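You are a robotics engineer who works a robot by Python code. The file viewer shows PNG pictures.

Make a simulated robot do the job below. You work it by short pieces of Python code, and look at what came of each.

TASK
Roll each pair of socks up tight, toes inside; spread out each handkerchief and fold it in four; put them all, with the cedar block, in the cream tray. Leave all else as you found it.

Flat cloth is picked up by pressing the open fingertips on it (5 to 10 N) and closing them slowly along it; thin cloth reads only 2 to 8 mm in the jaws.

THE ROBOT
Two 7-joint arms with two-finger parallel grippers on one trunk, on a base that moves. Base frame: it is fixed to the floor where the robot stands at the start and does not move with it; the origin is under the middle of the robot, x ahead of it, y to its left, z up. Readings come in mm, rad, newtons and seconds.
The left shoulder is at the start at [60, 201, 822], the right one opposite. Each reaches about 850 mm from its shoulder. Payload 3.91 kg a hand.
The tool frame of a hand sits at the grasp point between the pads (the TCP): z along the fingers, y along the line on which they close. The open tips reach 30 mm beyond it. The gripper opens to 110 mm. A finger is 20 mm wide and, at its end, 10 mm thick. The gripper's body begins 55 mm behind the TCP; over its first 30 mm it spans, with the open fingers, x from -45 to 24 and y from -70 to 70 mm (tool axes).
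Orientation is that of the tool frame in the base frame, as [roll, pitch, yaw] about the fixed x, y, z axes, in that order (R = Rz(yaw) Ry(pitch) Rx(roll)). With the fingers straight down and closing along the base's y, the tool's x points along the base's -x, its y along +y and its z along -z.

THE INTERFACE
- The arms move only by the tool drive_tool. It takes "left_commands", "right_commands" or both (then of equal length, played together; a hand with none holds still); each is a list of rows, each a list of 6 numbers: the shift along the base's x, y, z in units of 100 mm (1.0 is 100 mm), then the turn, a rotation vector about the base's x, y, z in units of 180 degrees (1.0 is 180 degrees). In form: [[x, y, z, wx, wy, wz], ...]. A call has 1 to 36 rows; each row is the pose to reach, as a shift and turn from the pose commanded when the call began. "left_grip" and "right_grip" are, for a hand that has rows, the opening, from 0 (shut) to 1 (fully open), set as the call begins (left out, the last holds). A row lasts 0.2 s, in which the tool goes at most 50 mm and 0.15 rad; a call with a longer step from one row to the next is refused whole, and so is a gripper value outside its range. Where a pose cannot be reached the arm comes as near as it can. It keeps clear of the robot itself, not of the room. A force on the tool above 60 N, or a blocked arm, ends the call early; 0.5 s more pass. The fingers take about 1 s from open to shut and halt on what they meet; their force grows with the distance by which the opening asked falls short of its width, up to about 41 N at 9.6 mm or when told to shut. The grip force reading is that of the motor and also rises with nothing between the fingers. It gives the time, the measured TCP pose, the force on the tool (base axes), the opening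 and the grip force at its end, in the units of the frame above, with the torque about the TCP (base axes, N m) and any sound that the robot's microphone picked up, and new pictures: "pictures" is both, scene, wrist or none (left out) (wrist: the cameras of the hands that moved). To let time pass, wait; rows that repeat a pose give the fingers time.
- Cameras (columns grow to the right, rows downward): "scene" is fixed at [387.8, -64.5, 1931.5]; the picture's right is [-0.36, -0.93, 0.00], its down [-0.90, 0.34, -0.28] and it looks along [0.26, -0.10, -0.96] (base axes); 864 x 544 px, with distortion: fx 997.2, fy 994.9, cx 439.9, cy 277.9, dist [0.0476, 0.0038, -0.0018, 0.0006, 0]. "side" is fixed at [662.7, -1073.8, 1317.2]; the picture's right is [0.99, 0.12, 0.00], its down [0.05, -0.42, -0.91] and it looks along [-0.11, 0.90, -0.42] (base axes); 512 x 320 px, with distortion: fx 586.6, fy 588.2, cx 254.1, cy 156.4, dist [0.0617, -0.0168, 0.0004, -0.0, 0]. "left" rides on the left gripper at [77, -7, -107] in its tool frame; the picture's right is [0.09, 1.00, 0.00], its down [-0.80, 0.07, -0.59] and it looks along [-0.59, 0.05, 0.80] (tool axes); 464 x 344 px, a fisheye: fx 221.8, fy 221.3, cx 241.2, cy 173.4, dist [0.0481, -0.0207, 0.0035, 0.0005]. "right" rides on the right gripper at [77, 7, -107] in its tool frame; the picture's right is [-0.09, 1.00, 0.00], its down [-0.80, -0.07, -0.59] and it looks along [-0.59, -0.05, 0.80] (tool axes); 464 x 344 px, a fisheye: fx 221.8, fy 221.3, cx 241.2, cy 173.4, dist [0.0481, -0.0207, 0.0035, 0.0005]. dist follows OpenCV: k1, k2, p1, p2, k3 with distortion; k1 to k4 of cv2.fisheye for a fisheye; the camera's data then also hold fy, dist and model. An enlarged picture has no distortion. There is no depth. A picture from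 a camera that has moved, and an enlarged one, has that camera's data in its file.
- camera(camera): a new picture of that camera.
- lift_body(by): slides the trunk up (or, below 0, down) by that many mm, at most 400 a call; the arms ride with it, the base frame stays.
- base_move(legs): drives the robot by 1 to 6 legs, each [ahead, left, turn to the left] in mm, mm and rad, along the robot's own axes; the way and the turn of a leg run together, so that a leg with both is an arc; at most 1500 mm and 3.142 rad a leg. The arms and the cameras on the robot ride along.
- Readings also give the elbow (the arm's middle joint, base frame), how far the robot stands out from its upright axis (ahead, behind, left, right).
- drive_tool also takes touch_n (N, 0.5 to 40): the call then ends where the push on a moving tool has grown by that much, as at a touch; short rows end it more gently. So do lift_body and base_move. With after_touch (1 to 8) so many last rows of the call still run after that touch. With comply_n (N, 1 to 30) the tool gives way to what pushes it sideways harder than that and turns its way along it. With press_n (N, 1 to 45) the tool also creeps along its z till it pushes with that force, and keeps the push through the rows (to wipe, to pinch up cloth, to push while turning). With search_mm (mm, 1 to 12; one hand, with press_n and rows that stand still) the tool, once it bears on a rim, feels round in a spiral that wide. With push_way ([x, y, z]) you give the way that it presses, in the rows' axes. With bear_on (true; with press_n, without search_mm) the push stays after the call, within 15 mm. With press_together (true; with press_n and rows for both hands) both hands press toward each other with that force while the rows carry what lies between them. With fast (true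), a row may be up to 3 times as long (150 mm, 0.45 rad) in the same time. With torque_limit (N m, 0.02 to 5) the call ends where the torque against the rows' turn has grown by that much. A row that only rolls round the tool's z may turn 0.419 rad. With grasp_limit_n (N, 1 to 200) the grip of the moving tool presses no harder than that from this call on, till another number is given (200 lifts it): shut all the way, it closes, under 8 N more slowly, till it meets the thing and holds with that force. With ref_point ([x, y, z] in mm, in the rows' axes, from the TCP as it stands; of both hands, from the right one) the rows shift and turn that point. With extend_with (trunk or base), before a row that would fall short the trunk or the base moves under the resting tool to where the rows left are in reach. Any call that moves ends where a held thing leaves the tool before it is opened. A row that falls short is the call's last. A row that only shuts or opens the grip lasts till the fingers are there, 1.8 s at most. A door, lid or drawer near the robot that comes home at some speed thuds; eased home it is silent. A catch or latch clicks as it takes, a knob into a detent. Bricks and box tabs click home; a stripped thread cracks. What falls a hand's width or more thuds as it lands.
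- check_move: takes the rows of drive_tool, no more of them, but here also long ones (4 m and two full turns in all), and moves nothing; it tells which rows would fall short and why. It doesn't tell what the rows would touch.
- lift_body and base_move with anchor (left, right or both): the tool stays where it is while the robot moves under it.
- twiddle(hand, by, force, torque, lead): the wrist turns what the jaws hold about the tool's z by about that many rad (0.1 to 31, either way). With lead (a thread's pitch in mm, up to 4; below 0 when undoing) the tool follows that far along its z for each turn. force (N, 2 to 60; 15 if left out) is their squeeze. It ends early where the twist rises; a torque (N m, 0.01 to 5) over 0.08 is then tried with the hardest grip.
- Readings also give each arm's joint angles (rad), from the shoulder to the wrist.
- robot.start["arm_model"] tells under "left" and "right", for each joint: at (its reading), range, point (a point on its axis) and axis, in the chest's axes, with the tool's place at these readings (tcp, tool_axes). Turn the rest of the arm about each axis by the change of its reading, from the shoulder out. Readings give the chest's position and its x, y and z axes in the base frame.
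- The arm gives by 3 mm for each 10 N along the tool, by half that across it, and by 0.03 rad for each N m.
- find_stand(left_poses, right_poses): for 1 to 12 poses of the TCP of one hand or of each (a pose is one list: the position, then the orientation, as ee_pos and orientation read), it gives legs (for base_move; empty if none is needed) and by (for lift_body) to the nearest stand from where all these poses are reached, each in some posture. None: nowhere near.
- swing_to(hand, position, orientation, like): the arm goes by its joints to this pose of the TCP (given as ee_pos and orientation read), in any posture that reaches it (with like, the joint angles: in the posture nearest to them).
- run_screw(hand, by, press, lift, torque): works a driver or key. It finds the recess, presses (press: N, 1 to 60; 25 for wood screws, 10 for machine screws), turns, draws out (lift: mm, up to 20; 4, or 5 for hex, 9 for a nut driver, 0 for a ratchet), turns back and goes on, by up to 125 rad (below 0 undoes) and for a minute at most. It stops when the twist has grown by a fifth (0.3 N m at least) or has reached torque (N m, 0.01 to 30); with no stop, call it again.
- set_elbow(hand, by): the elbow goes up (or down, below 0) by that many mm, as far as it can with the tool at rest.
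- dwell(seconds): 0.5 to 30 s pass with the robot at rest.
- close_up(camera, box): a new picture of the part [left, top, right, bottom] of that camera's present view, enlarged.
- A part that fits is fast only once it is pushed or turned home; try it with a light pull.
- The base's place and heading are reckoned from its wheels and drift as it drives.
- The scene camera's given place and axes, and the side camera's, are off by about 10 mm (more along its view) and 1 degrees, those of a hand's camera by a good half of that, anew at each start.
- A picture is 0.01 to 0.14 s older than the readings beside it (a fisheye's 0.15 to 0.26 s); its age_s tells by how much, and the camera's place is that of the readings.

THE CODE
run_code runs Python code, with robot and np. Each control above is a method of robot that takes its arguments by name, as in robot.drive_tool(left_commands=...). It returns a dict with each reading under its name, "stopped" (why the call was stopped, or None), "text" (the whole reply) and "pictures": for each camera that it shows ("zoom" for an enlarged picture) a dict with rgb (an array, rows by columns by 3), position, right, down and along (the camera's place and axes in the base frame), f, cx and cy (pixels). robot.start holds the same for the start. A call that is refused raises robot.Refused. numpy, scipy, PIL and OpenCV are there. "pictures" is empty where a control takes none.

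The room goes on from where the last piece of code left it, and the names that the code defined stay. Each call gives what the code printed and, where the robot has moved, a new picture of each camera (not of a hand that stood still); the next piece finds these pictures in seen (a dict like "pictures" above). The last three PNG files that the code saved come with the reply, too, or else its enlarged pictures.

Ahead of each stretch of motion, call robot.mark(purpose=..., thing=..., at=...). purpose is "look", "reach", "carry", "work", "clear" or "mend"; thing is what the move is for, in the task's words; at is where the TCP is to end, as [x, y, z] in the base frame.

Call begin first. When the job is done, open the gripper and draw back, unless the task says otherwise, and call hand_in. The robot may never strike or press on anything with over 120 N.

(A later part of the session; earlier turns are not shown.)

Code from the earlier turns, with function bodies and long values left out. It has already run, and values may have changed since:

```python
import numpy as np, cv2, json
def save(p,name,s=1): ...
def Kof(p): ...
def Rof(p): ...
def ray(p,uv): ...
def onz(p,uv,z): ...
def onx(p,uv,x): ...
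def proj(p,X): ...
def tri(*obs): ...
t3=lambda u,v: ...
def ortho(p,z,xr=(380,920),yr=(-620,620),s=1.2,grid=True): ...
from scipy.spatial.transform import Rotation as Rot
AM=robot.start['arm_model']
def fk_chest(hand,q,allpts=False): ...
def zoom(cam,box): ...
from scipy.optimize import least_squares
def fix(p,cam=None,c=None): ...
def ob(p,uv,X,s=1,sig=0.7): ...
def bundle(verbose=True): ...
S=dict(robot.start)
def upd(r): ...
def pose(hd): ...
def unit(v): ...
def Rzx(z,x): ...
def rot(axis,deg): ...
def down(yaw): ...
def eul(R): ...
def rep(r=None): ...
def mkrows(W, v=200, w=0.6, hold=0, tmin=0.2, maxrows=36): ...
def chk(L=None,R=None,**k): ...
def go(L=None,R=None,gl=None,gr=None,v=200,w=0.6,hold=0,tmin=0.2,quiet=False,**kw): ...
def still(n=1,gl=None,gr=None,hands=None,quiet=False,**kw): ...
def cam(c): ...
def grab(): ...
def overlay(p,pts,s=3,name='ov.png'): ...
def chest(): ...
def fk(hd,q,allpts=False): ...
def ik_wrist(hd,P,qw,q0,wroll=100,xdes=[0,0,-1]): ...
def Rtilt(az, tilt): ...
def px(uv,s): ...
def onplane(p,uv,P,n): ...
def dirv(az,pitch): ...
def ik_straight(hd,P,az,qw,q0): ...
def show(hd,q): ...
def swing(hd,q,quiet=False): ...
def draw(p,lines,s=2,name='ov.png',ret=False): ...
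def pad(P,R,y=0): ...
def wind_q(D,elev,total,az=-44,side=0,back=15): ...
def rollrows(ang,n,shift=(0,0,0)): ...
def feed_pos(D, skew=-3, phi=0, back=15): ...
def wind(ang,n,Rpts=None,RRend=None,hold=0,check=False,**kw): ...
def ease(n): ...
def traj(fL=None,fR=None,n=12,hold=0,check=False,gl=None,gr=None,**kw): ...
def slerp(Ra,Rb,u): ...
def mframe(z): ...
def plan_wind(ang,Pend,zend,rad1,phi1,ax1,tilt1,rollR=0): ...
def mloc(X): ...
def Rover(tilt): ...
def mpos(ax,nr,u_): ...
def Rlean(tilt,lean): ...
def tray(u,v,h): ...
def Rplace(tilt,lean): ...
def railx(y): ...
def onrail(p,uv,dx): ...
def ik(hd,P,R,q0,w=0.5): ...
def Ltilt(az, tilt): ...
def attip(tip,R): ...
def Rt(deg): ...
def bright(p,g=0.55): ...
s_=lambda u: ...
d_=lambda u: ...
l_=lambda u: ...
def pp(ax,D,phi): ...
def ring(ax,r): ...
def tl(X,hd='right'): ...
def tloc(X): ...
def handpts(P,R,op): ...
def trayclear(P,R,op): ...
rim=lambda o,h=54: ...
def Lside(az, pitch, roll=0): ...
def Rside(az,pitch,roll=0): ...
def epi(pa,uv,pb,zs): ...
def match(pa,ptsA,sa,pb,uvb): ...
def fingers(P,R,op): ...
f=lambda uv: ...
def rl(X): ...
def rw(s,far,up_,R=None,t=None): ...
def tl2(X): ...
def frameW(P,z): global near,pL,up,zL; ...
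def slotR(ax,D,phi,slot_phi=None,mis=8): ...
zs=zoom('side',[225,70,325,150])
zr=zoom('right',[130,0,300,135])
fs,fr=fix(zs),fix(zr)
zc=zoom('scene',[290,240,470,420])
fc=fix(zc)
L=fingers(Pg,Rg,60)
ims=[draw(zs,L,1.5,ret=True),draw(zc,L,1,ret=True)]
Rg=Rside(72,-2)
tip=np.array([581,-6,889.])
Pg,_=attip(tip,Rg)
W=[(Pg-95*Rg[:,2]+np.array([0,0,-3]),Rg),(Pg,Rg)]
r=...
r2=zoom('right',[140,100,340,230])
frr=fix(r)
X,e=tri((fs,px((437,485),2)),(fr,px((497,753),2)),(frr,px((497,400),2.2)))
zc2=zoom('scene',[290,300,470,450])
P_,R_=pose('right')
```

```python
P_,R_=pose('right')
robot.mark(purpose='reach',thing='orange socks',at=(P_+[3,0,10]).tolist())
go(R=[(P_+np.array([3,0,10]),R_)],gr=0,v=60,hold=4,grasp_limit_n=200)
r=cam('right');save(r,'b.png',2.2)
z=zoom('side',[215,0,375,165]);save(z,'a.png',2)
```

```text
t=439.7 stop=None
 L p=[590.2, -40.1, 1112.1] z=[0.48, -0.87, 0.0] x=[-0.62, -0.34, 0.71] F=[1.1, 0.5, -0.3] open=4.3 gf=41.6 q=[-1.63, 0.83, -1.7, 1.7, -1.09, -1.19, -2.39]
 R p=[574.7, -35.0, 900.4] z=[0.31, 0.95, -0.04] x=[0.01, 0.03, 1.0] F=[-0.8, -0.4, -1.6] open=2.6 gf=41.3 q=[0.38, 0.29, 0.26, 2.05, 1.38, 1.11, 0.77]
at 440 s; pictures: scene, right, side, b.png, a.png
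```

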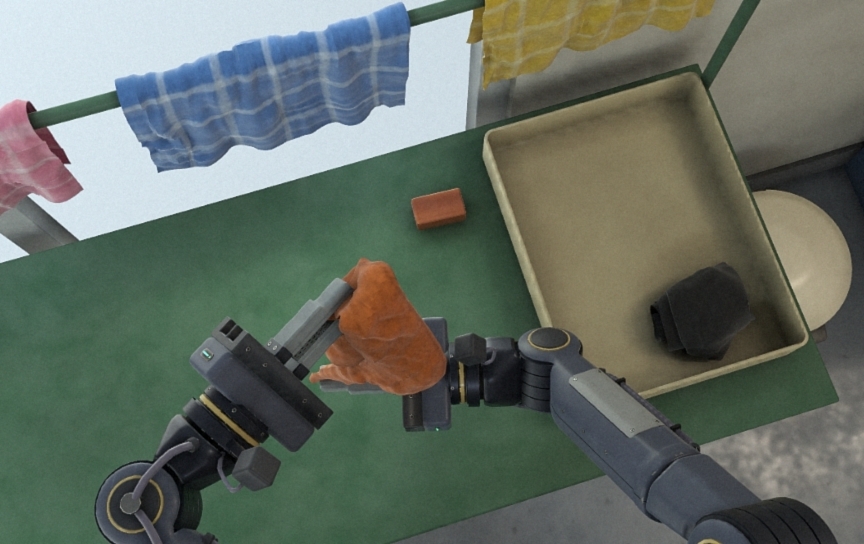

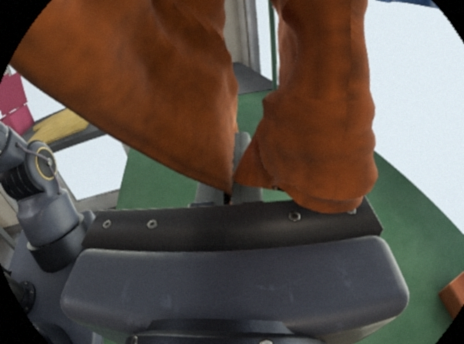

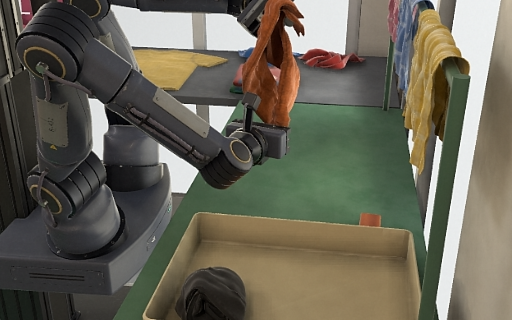

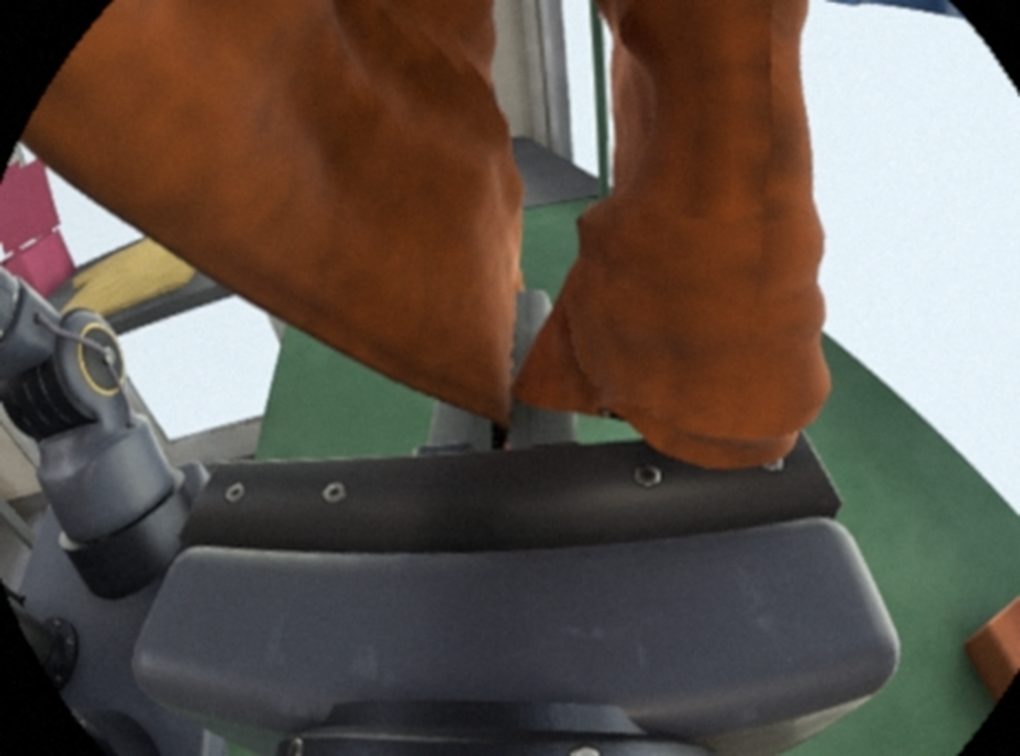

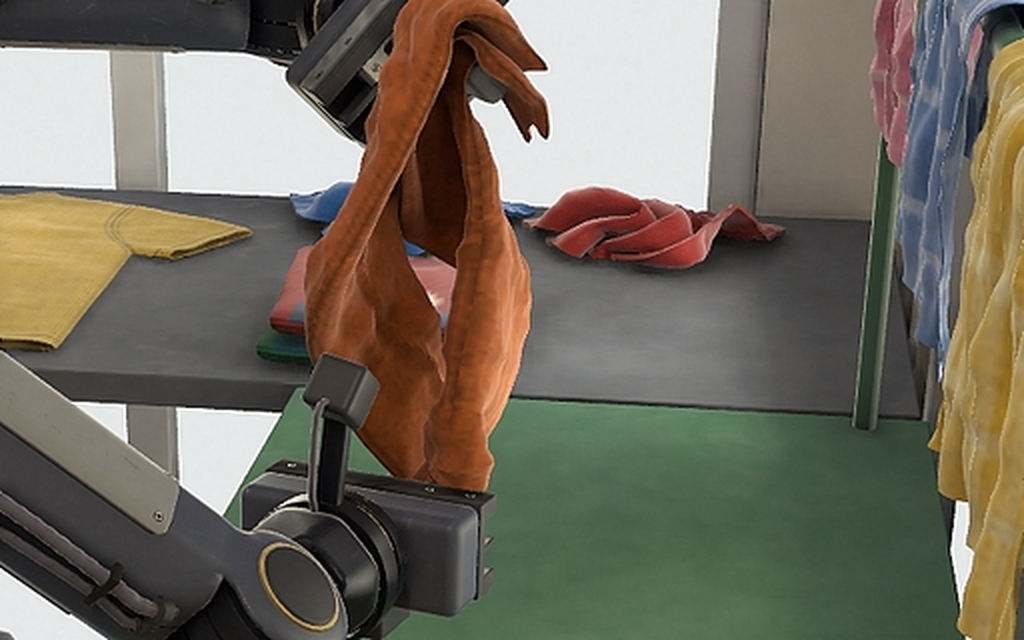

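```python
P_,R_=pose('right')
R1=Rside(106,-4)
W=[(mpos(5,15,-224),slerp(R_,R1,0.3)),(mpos(45,22,-226),R1)]
r=chk(R=W)
if 'every' in r['text']:
    robot.mark(purpose='work',thing='orange socks',at=W[-1][0].tolist())
    go(R=W,v=60,hold=3)
    r=cam('right');save(r,'b.png',2.2)
    z=zoom('side',[215,0,375,165]);save(z,'a.png',2)
    zc=zoom('scene',[290,220,470,400]);save(zc,'c.png',1.2)
```

```text
7 rows: every row is in reach
t=441.9 stop=None
 L p=[590.2, -40.2, 1112.0] z=[0.49, -0.87, 0.0] x=[-0.62, -0.34, 0.71] F=[1.1, 0.3, -0.4] open=4.3 gf=41.2 q=[-1.63, 0.83, -1.7, 1.7, -1.09, -1.19, -2.39]
 R p=[592.7, -90.0, 886.2] z=[-0.27, 0.96, -0.06] x=[-0.02, 0.06, 1.0] F=[-0.9, 0.2, -0.8] open=2.6 gf=40.8 q=[0.38, 0.62, 0.23, 1.48, 0.86, 1.7, 1.03]
at 442 s; pictures: scene, right, side, b.png, a.png, c.png
```

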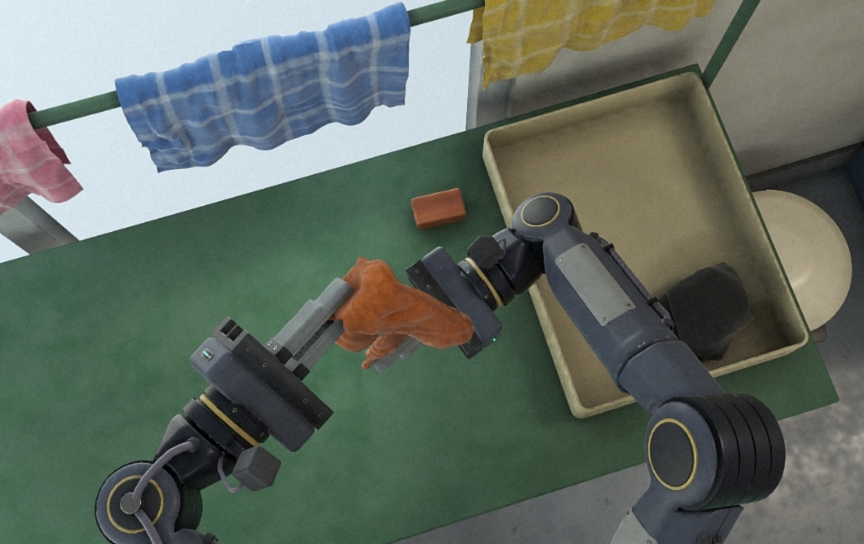

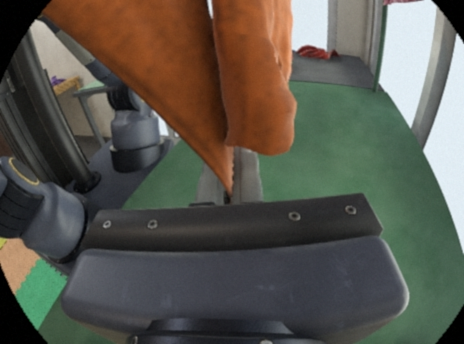

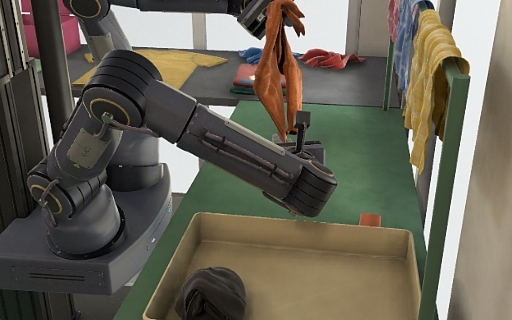

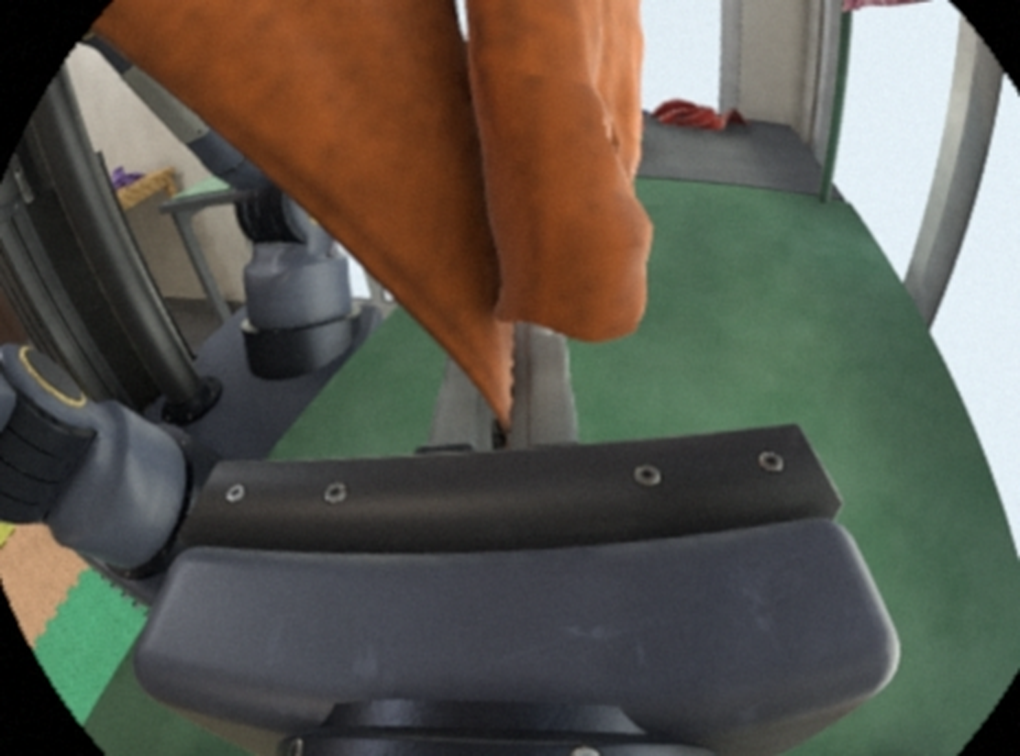

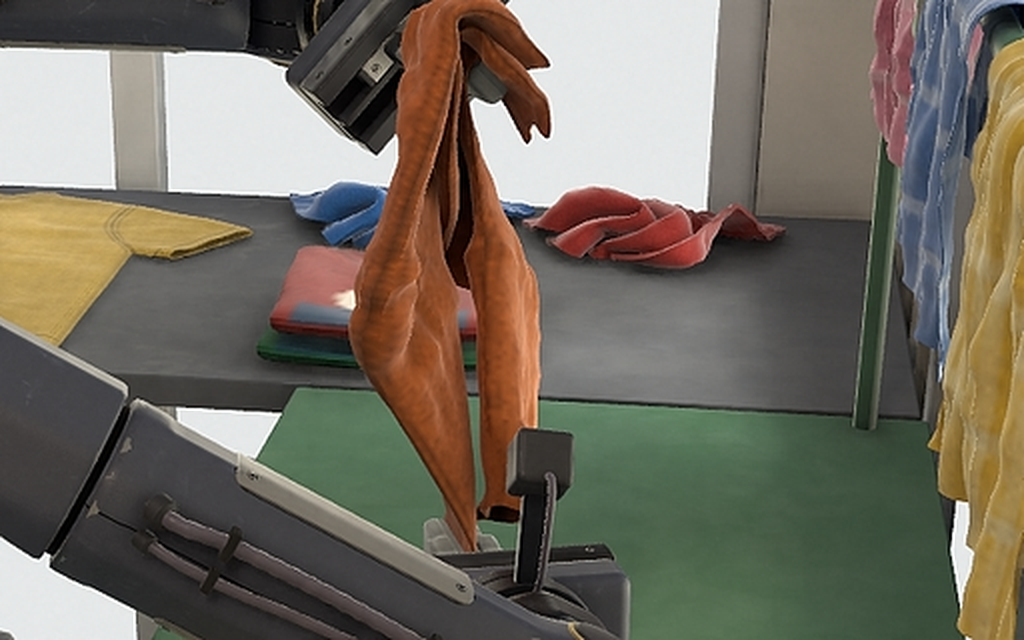

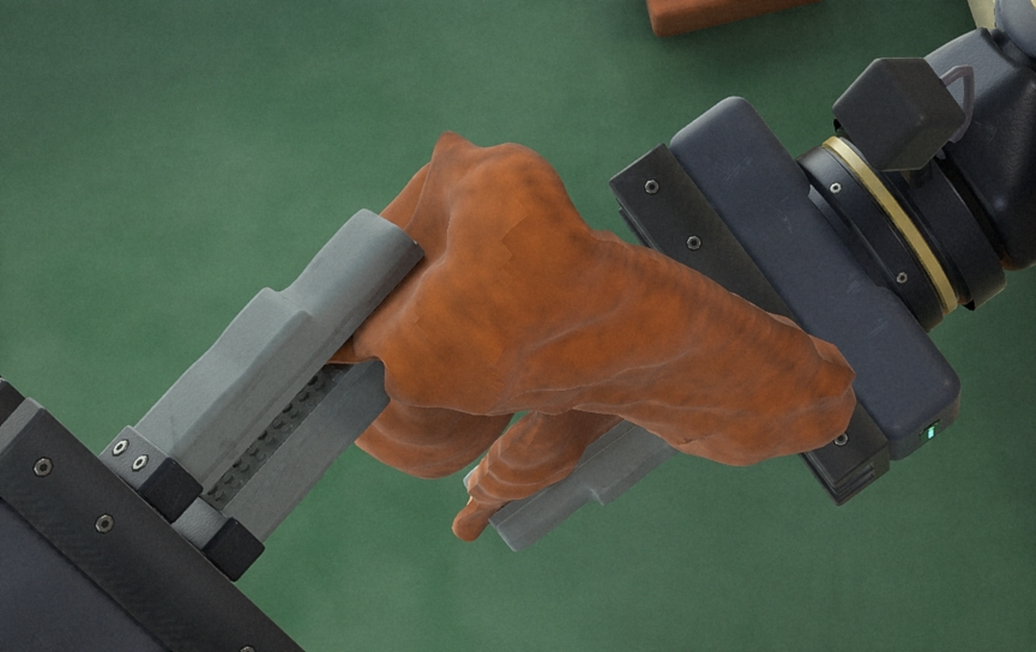

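```python
P_,R_=pose('right');tip0=P_+30*R_[:,2];print(mloc(tip0))
R2=Rside(110,2)
tipA=mpos(10,16,-194)
wind(2.3,9,[tipA],RRend=R2,hold=2,check=True)
robot.mark(purpose='work',thing='orange socks',at=pose('left')[0].tolist())
wind(2.3,9,[tipA],RRend=R2,hold=2)
z=zoom('side',[215,0,375,165]);save(z,'a.png',2)
zc=zoom('scene',[290,220,470,400]);save(zc,'c.png',1.2)
```

```text
[  16.   15. -228.]
every row is in reach
t=444.2 stop=None
 L p=[590.4, -39.9, 1111.5] z=[0.49, -0.87, -0.01] x=[0.87, 0.49, 0.06] F=[1.0, 0.5, -1.6] open=4.3 gf=41.0 q=[-1.62, 0.52, -1.4, 1.7, -1.29, -0.88, -0.23]
 R p=[591.2, -84.7, 917.0] z=[-0.34, 0.94, 0.03] x=[0.01, -0.03, 1.0] F=[-1.2, 0.6, 0.0] open=2.6 gf=41.2 q=[0.37, 0.64, 0.27, 1.43, 0.92, 1.79, 1.1]
!! left joints allow a turn about the tool's z of: [3.665, -3.316]
!! right joints allow a turn about the tool's z of: [1.92, -5.411]
at 445 s; pictures: scene, right, left, side, a.png, c.png
```

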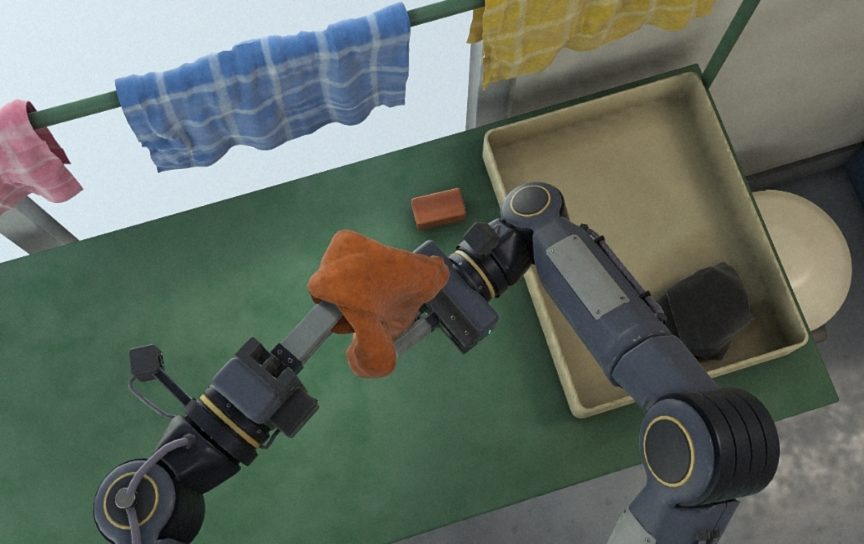

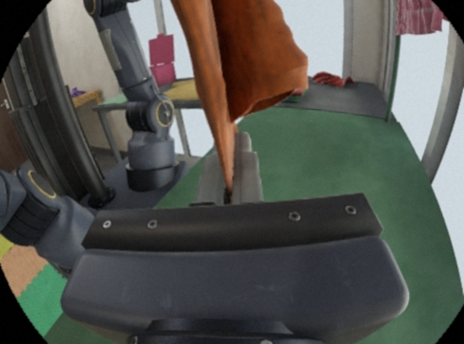

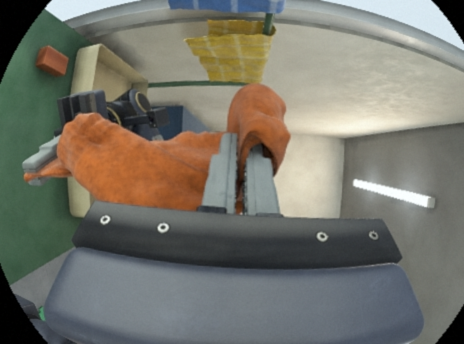

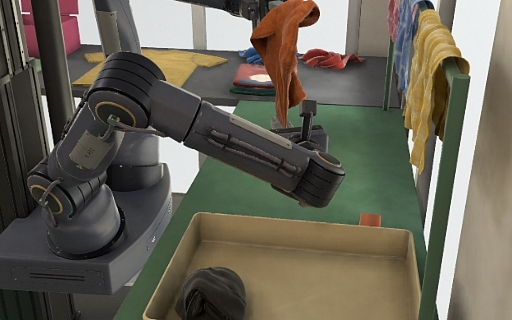

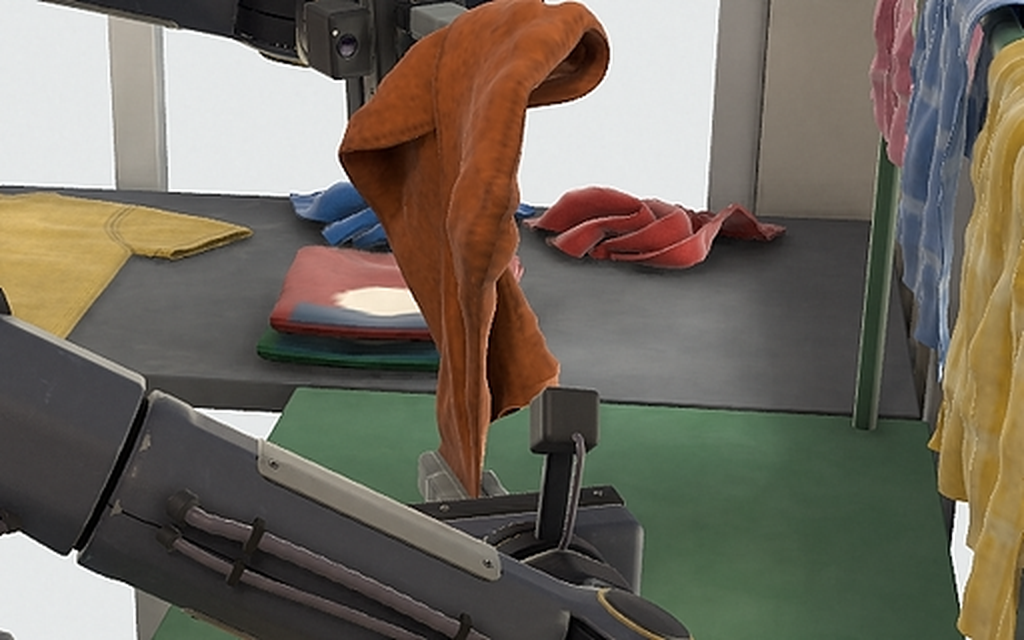

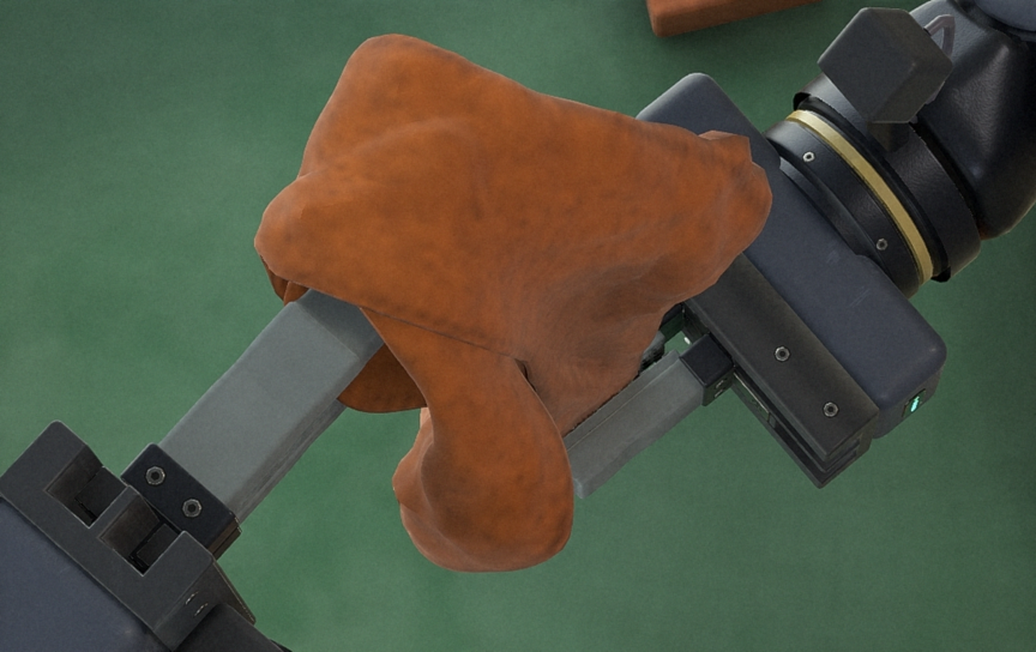

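```python
R2=Rside(111,8)
pts=[mpos(-12,14,-178),mpos(-22,12,-158)]
wind(1.8,8,pts,RRend=R2,hold=2,check=True)
wind(1.8,8,pts,RRend=R2,hold=2)
z=zoom('side',[215,0,375,140]);save(z,'a.png',2)
zc=zoom('scene',[290,210,470,390]);save(zc,'c.png',1.2)
```

```text
every row is in reach
t=447.4 stop=None
 L p=[590.2, -39.4, 1112.2] z=[0.49, -0.87, -0.01] x=[-0.15, -0.08, -0.99] F=[1.0, 0.6, -1.0] open=4.0 gf=41.0 q=[-1.55, 0.4, -1.22, 1.7, -1.37, -0.74, 1.53]
 R p=[579.6, -53.8, 949.4] z=[-0.36, 0.92, 0.14] x=[0.05, -0.13, 0.99] F=[-0.8, 0.4, -1.0] open=2.6 gf=41.2 q=[0.34, 0.61, 0.32, 1.49, 1.02, 1.77, 1.13]
!! left joints allow a turn about the tool's z of: [5.411, -1.396]
!! right joints allow a turn about the tool's z of: [1.92, -5.585]
at 448 s; pictures: scene, right, left, side, a.png, c.png
```

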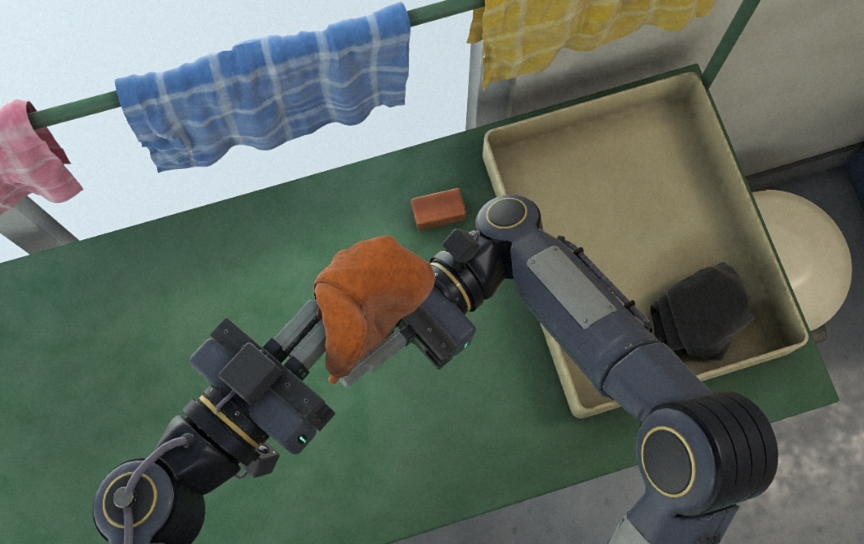

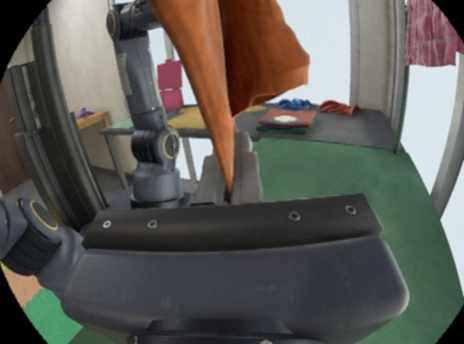

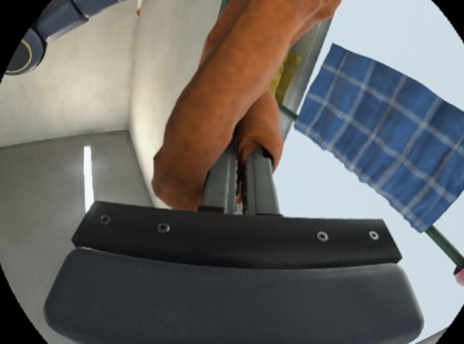

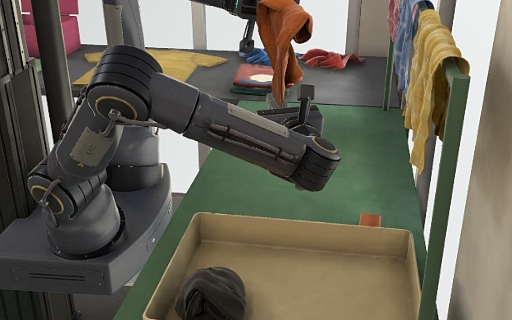

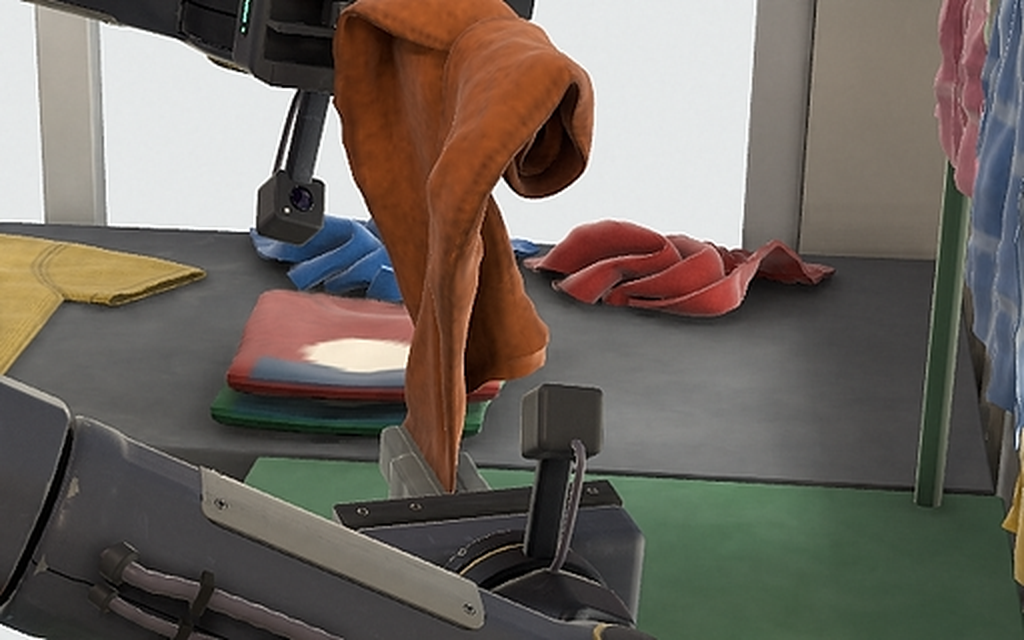

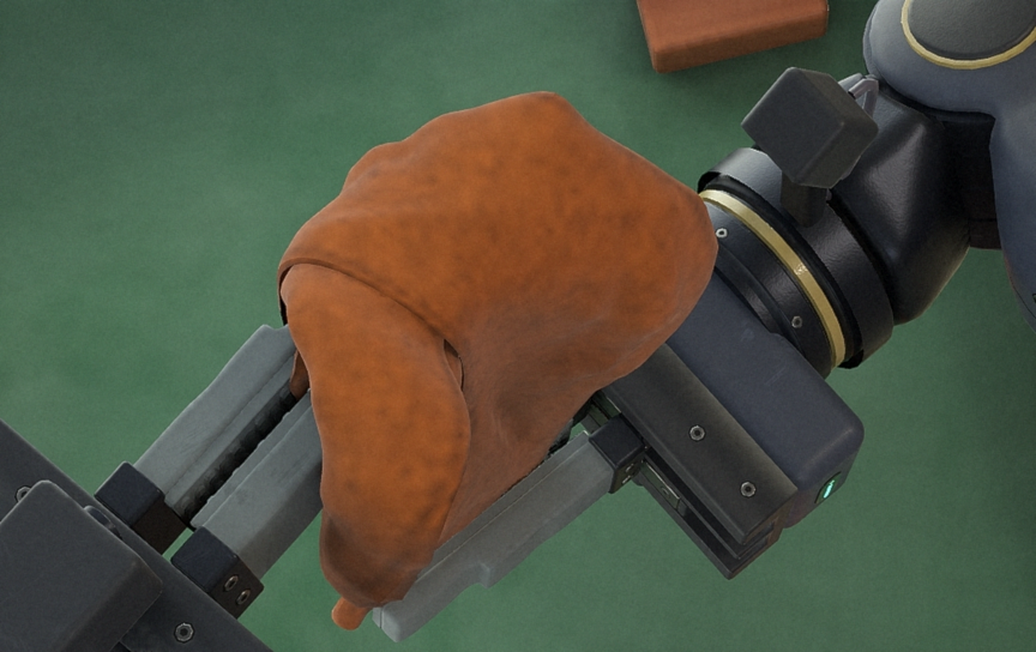

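```python
for ang in (1.3,2.5,4,5.2):
    print(ang, robot.check_move(left_commands=rollrows(ang,int(np.ceil(ang/0.2))))['text'][:400])
print(S['left_elbow'])
q=np.array(S['left_joint angles']);P_,R_=pose('left')
# self-motion manifold
qq=q.copy()
for q3 in np.arange(-1.2,1.5,0.25):
    lim=np.array(AM['left']['range'])
    def res(x):
        p,Rr=fk('left',x); return np.r_[p-P_,300*Rot.from_matrix(Rr@R_.T).as_rotvec(),100*(x[2]-q3),0.3*(x-qq)]
    s=least_squares(res,qq);qq=s.x
    print(round(q3,2),qq.round(2),np.abs(s.fun[:6]).max().round(1),fk('left',qq,True)[2][3].round(0))
```

```text
1.3 every row is in reach
2.5 left hand would fall short: row 9, 10, 11 (row 9: joint 7 at its end (1 is at the shoulder); short by 0.0 mm and 0.192 rad; another posture of the arm reaches the last pose; with extend_with the robot looks for a place from which the rows are in reach)
4 left hand would fall short: row 9, 10 (row 9: joint 7 at its end (1 is at the shoulder); short by 2.0 mm and 0.209 rad; another posture of the arm reaches the last pose; with extend_with the robot looks for a place from which the rows are in reach)
5.2 left hand would fall short: row 9, 10, 24, 25 (row 9: joint 7 at its end (1 is at the shoulder); short by 2.0 mm and 0.209 rad; another posture of the arm reaches the last pose; with extend_with the robot looks for a place from which the rows are in reach)
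[196.0, 240.0, 1160.1]
-1.2 [-1.54  0.4  -1.2   1.69 -1.37 -0.73  1.53] 0.0 [ 198.  240. 1160.]
-0.95 [-1.39  0.3  -0.95  1.69 -1.44 -0.62  1.5 ] 0.0 [ 212.  274. 1159.]
-0.7 [-1.2   0.25 -0.7   1.69 -1.5  -0.54  1.48] 0.0 [ 223.  296. 1156.]
-0.45 [-1.    0.22 -0.45  1.69 -1.54 -0.48  1.47] 0.0 [ 233.  312. 1153.]
-0.2 [-0.79  0.2  -0.2   1.69 -1.58 -0.43  1.47] 0.0 [ 241.  325. 1150.]
0.05 [-0.58  0.2   0.05  1.69 -1.62 -0.38  1.48] 0.0 [ 249.  336. 1146.]
0.3 [-0.36  0.21  0.3   1.69 -1.67 -0.34  1.49] 0.0 [ 258.  347. 1141.]
0.55 [-0.16  0.23  0.55  1.69 -1.73 -0.28  1.51] 0.0 [ 268.  358. 1135.]
0.8 [ 0.04  0.27  0.8   1.69 -1.84 -0.22  1.56] 0.0 [ 282.  372. 1127.]
1.05 [ 0.21  0.33  1.05  1.69 -2.12 -0.13  1.78] 0.0 [ 301.  388. 1114.]
1.3 [ 0.35  0.46  1.3   1.69 -3.62 -0.08  3.16] 0.0 [ 333.  408. 1090.]
at 448 s; pictures: scene, side
```

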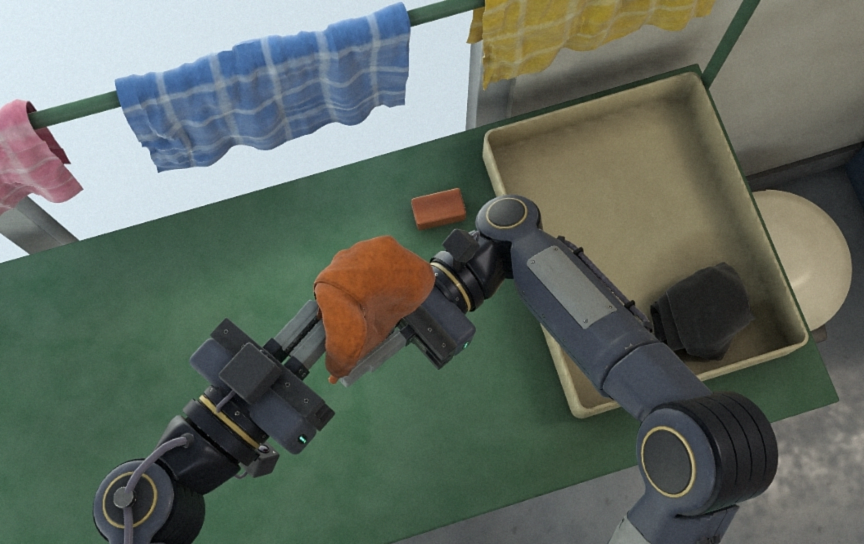

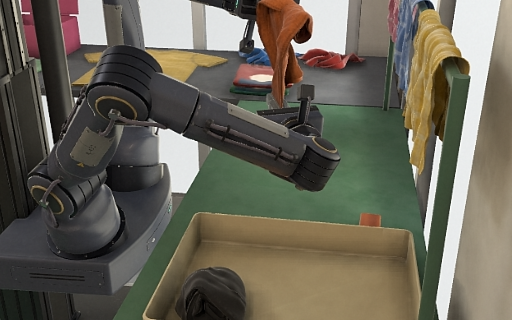

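```python
R2=Rside(111,14)
pts=[mpos(-28,10,-135)]
wind(1.35,6,pts,RRend=R2,hold=2,check=True)
wind(1.35,6,pts,RRend=R2,hold=2)
z=zoom('side',[215,0,375,140]);save(z,'a.png',2)
zc=zoom('scene',[290,210,470,390]);save(zc,'c.png',1.2)
```

```text
every row is in reach
t=449.6 stop=None
 L p=[589.9, -39.7, 1111.6] z=[0.49, -0.87, -0.01] x=[-0.87, -0.49, -0.05] F=[1.1, 0.8, -2.3] open=4.0 gf=40.7 q=[-1.49, 0.34, -1.1, 1.7, -1.41, -0.67, 2.86]
 R p=[578.0, -47.9, 970.2] z=[-0.34, 0.91, 0.24] x=[0.08, -0.22, 0.97] F=[-1.0, 0.5, 0.2] open=2.6 gf=41.2 q=[0.35, 0.61, 0.36, 1.52, 1.12, 1.78, 1.14]
!! left joints allow a turn about the tool's z of: [5.236, -0.175]
!! right joints allow a turn about the tool's z of: [1.92, -5.585]
at 450 s; pictures: scene, right, left, side, a.png, c.png
```

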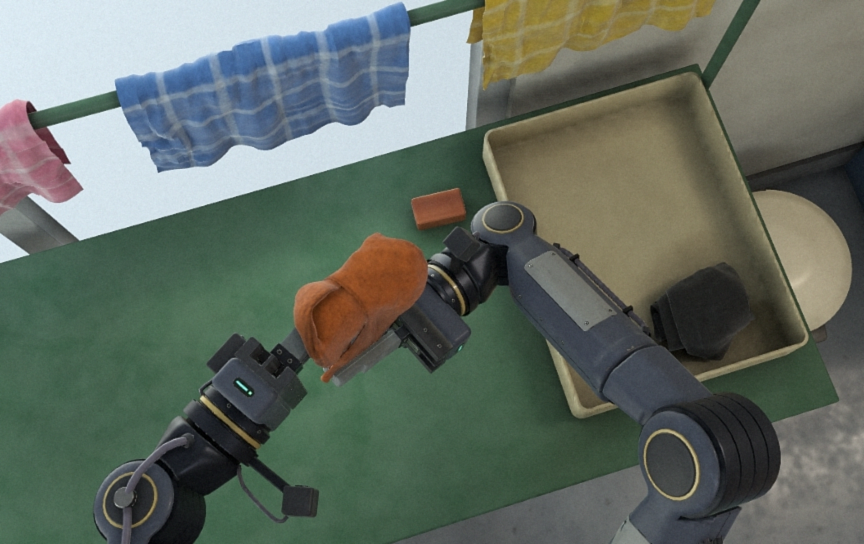

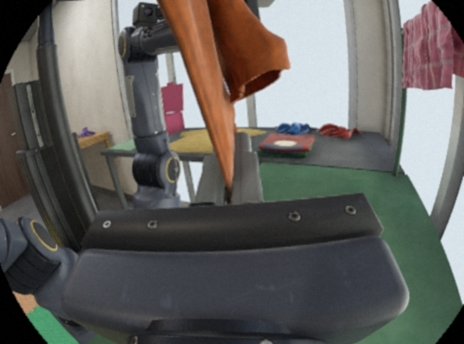

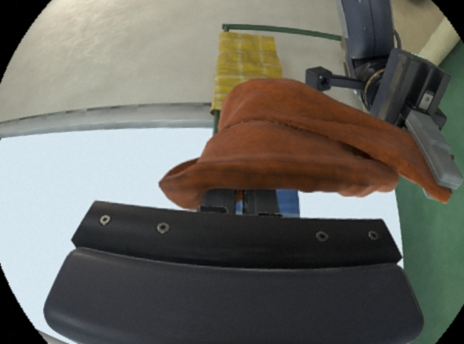

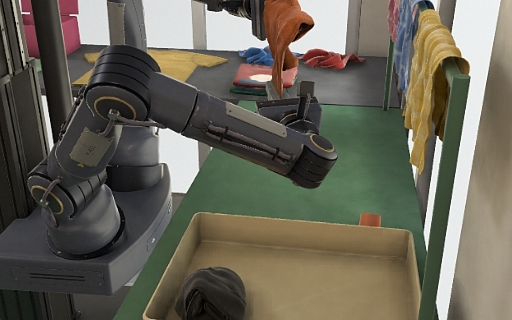

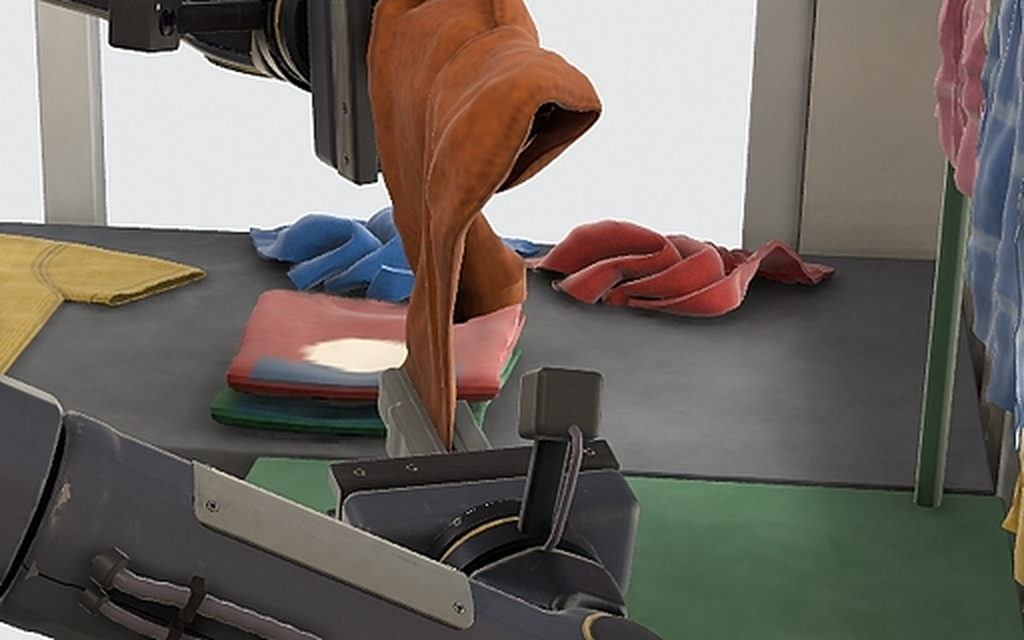

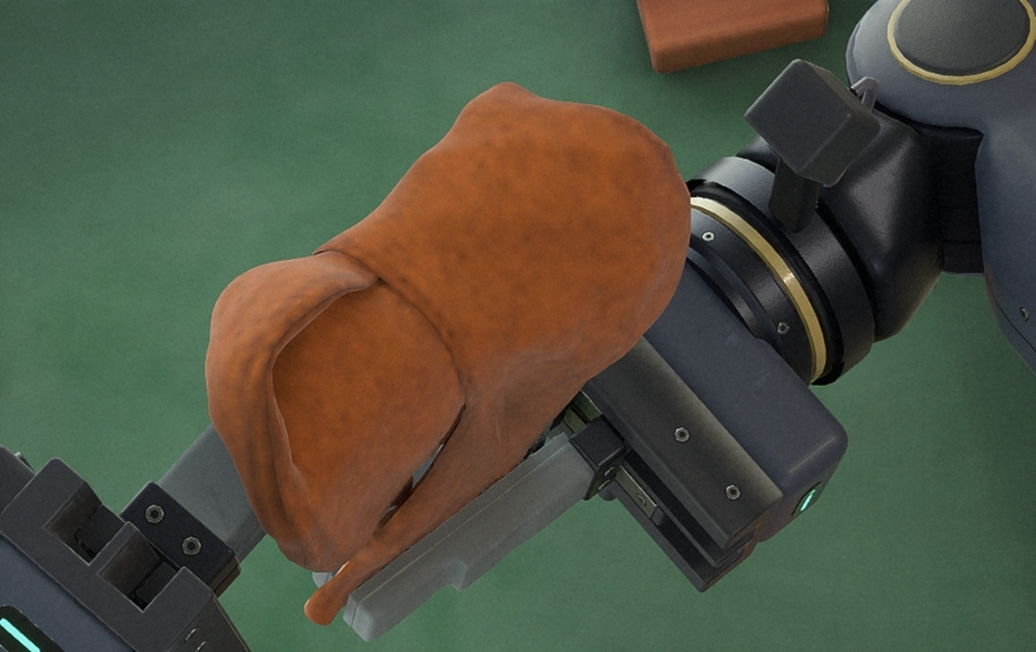

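```python
R2=Rside(111,16)
pts=[mpos(-28,8,-98)]
wind(1.8,10,pts,RRend=R2,hold=2,check=True)
wind(1.8,10,pts,RRend=R2,hold=2)
z=zoom('side',[215,0,375,120]);save(z,'a.png',2)
zc=zoom('scene',[280,210,470,390]);save(zc,'c.png',1.2)
```

```text
left hand would fall short: row 2, 3 (row 2: joint 7 at its end (1 is at the shoulder); short by 2.0 mm and 0.087 rad; another posture of the arm reaches the last pose; with extend_with the robot looks for a place from which the rows are in reach)
t=454.3 stop=None
 L p=[589.8, -39.4, 1112.2] z=[0.49, -0.87, -0.01] x=[-0.86, -0.49, 0.15] F=[1.2, 1.0, -1.8] open=4.0 gf=41.2 q=[-1.08, 0.22, -0.54, 1.7, -1.52, -0.49, 3.02]
 R p=[578.3, -47.3, 977.0] z=[-0.35, 0.9, 0.25] x=[0.09, -0.23, 0.97] F=[-0.8, 0.5, -0.3] open=2.6 gf=40.4 q=[0.34, 0.61, 0.36, 1.51, 1.13, 1.78, 1.16]
!! left hand out of reach, approached as far as the arm can: row 2 (row 2: joint 7 at its end (1 is at the shoulder); short by 0.0 mm and 0.175 rad)
!! left joints allow a turn about the tool's z of: [5.934, 0.0]
!! right joints allow a turn about the tool's z of: [1.92, -5.585]
at 454 s; pictures: scene, right, left, side, a.png, c.png
```

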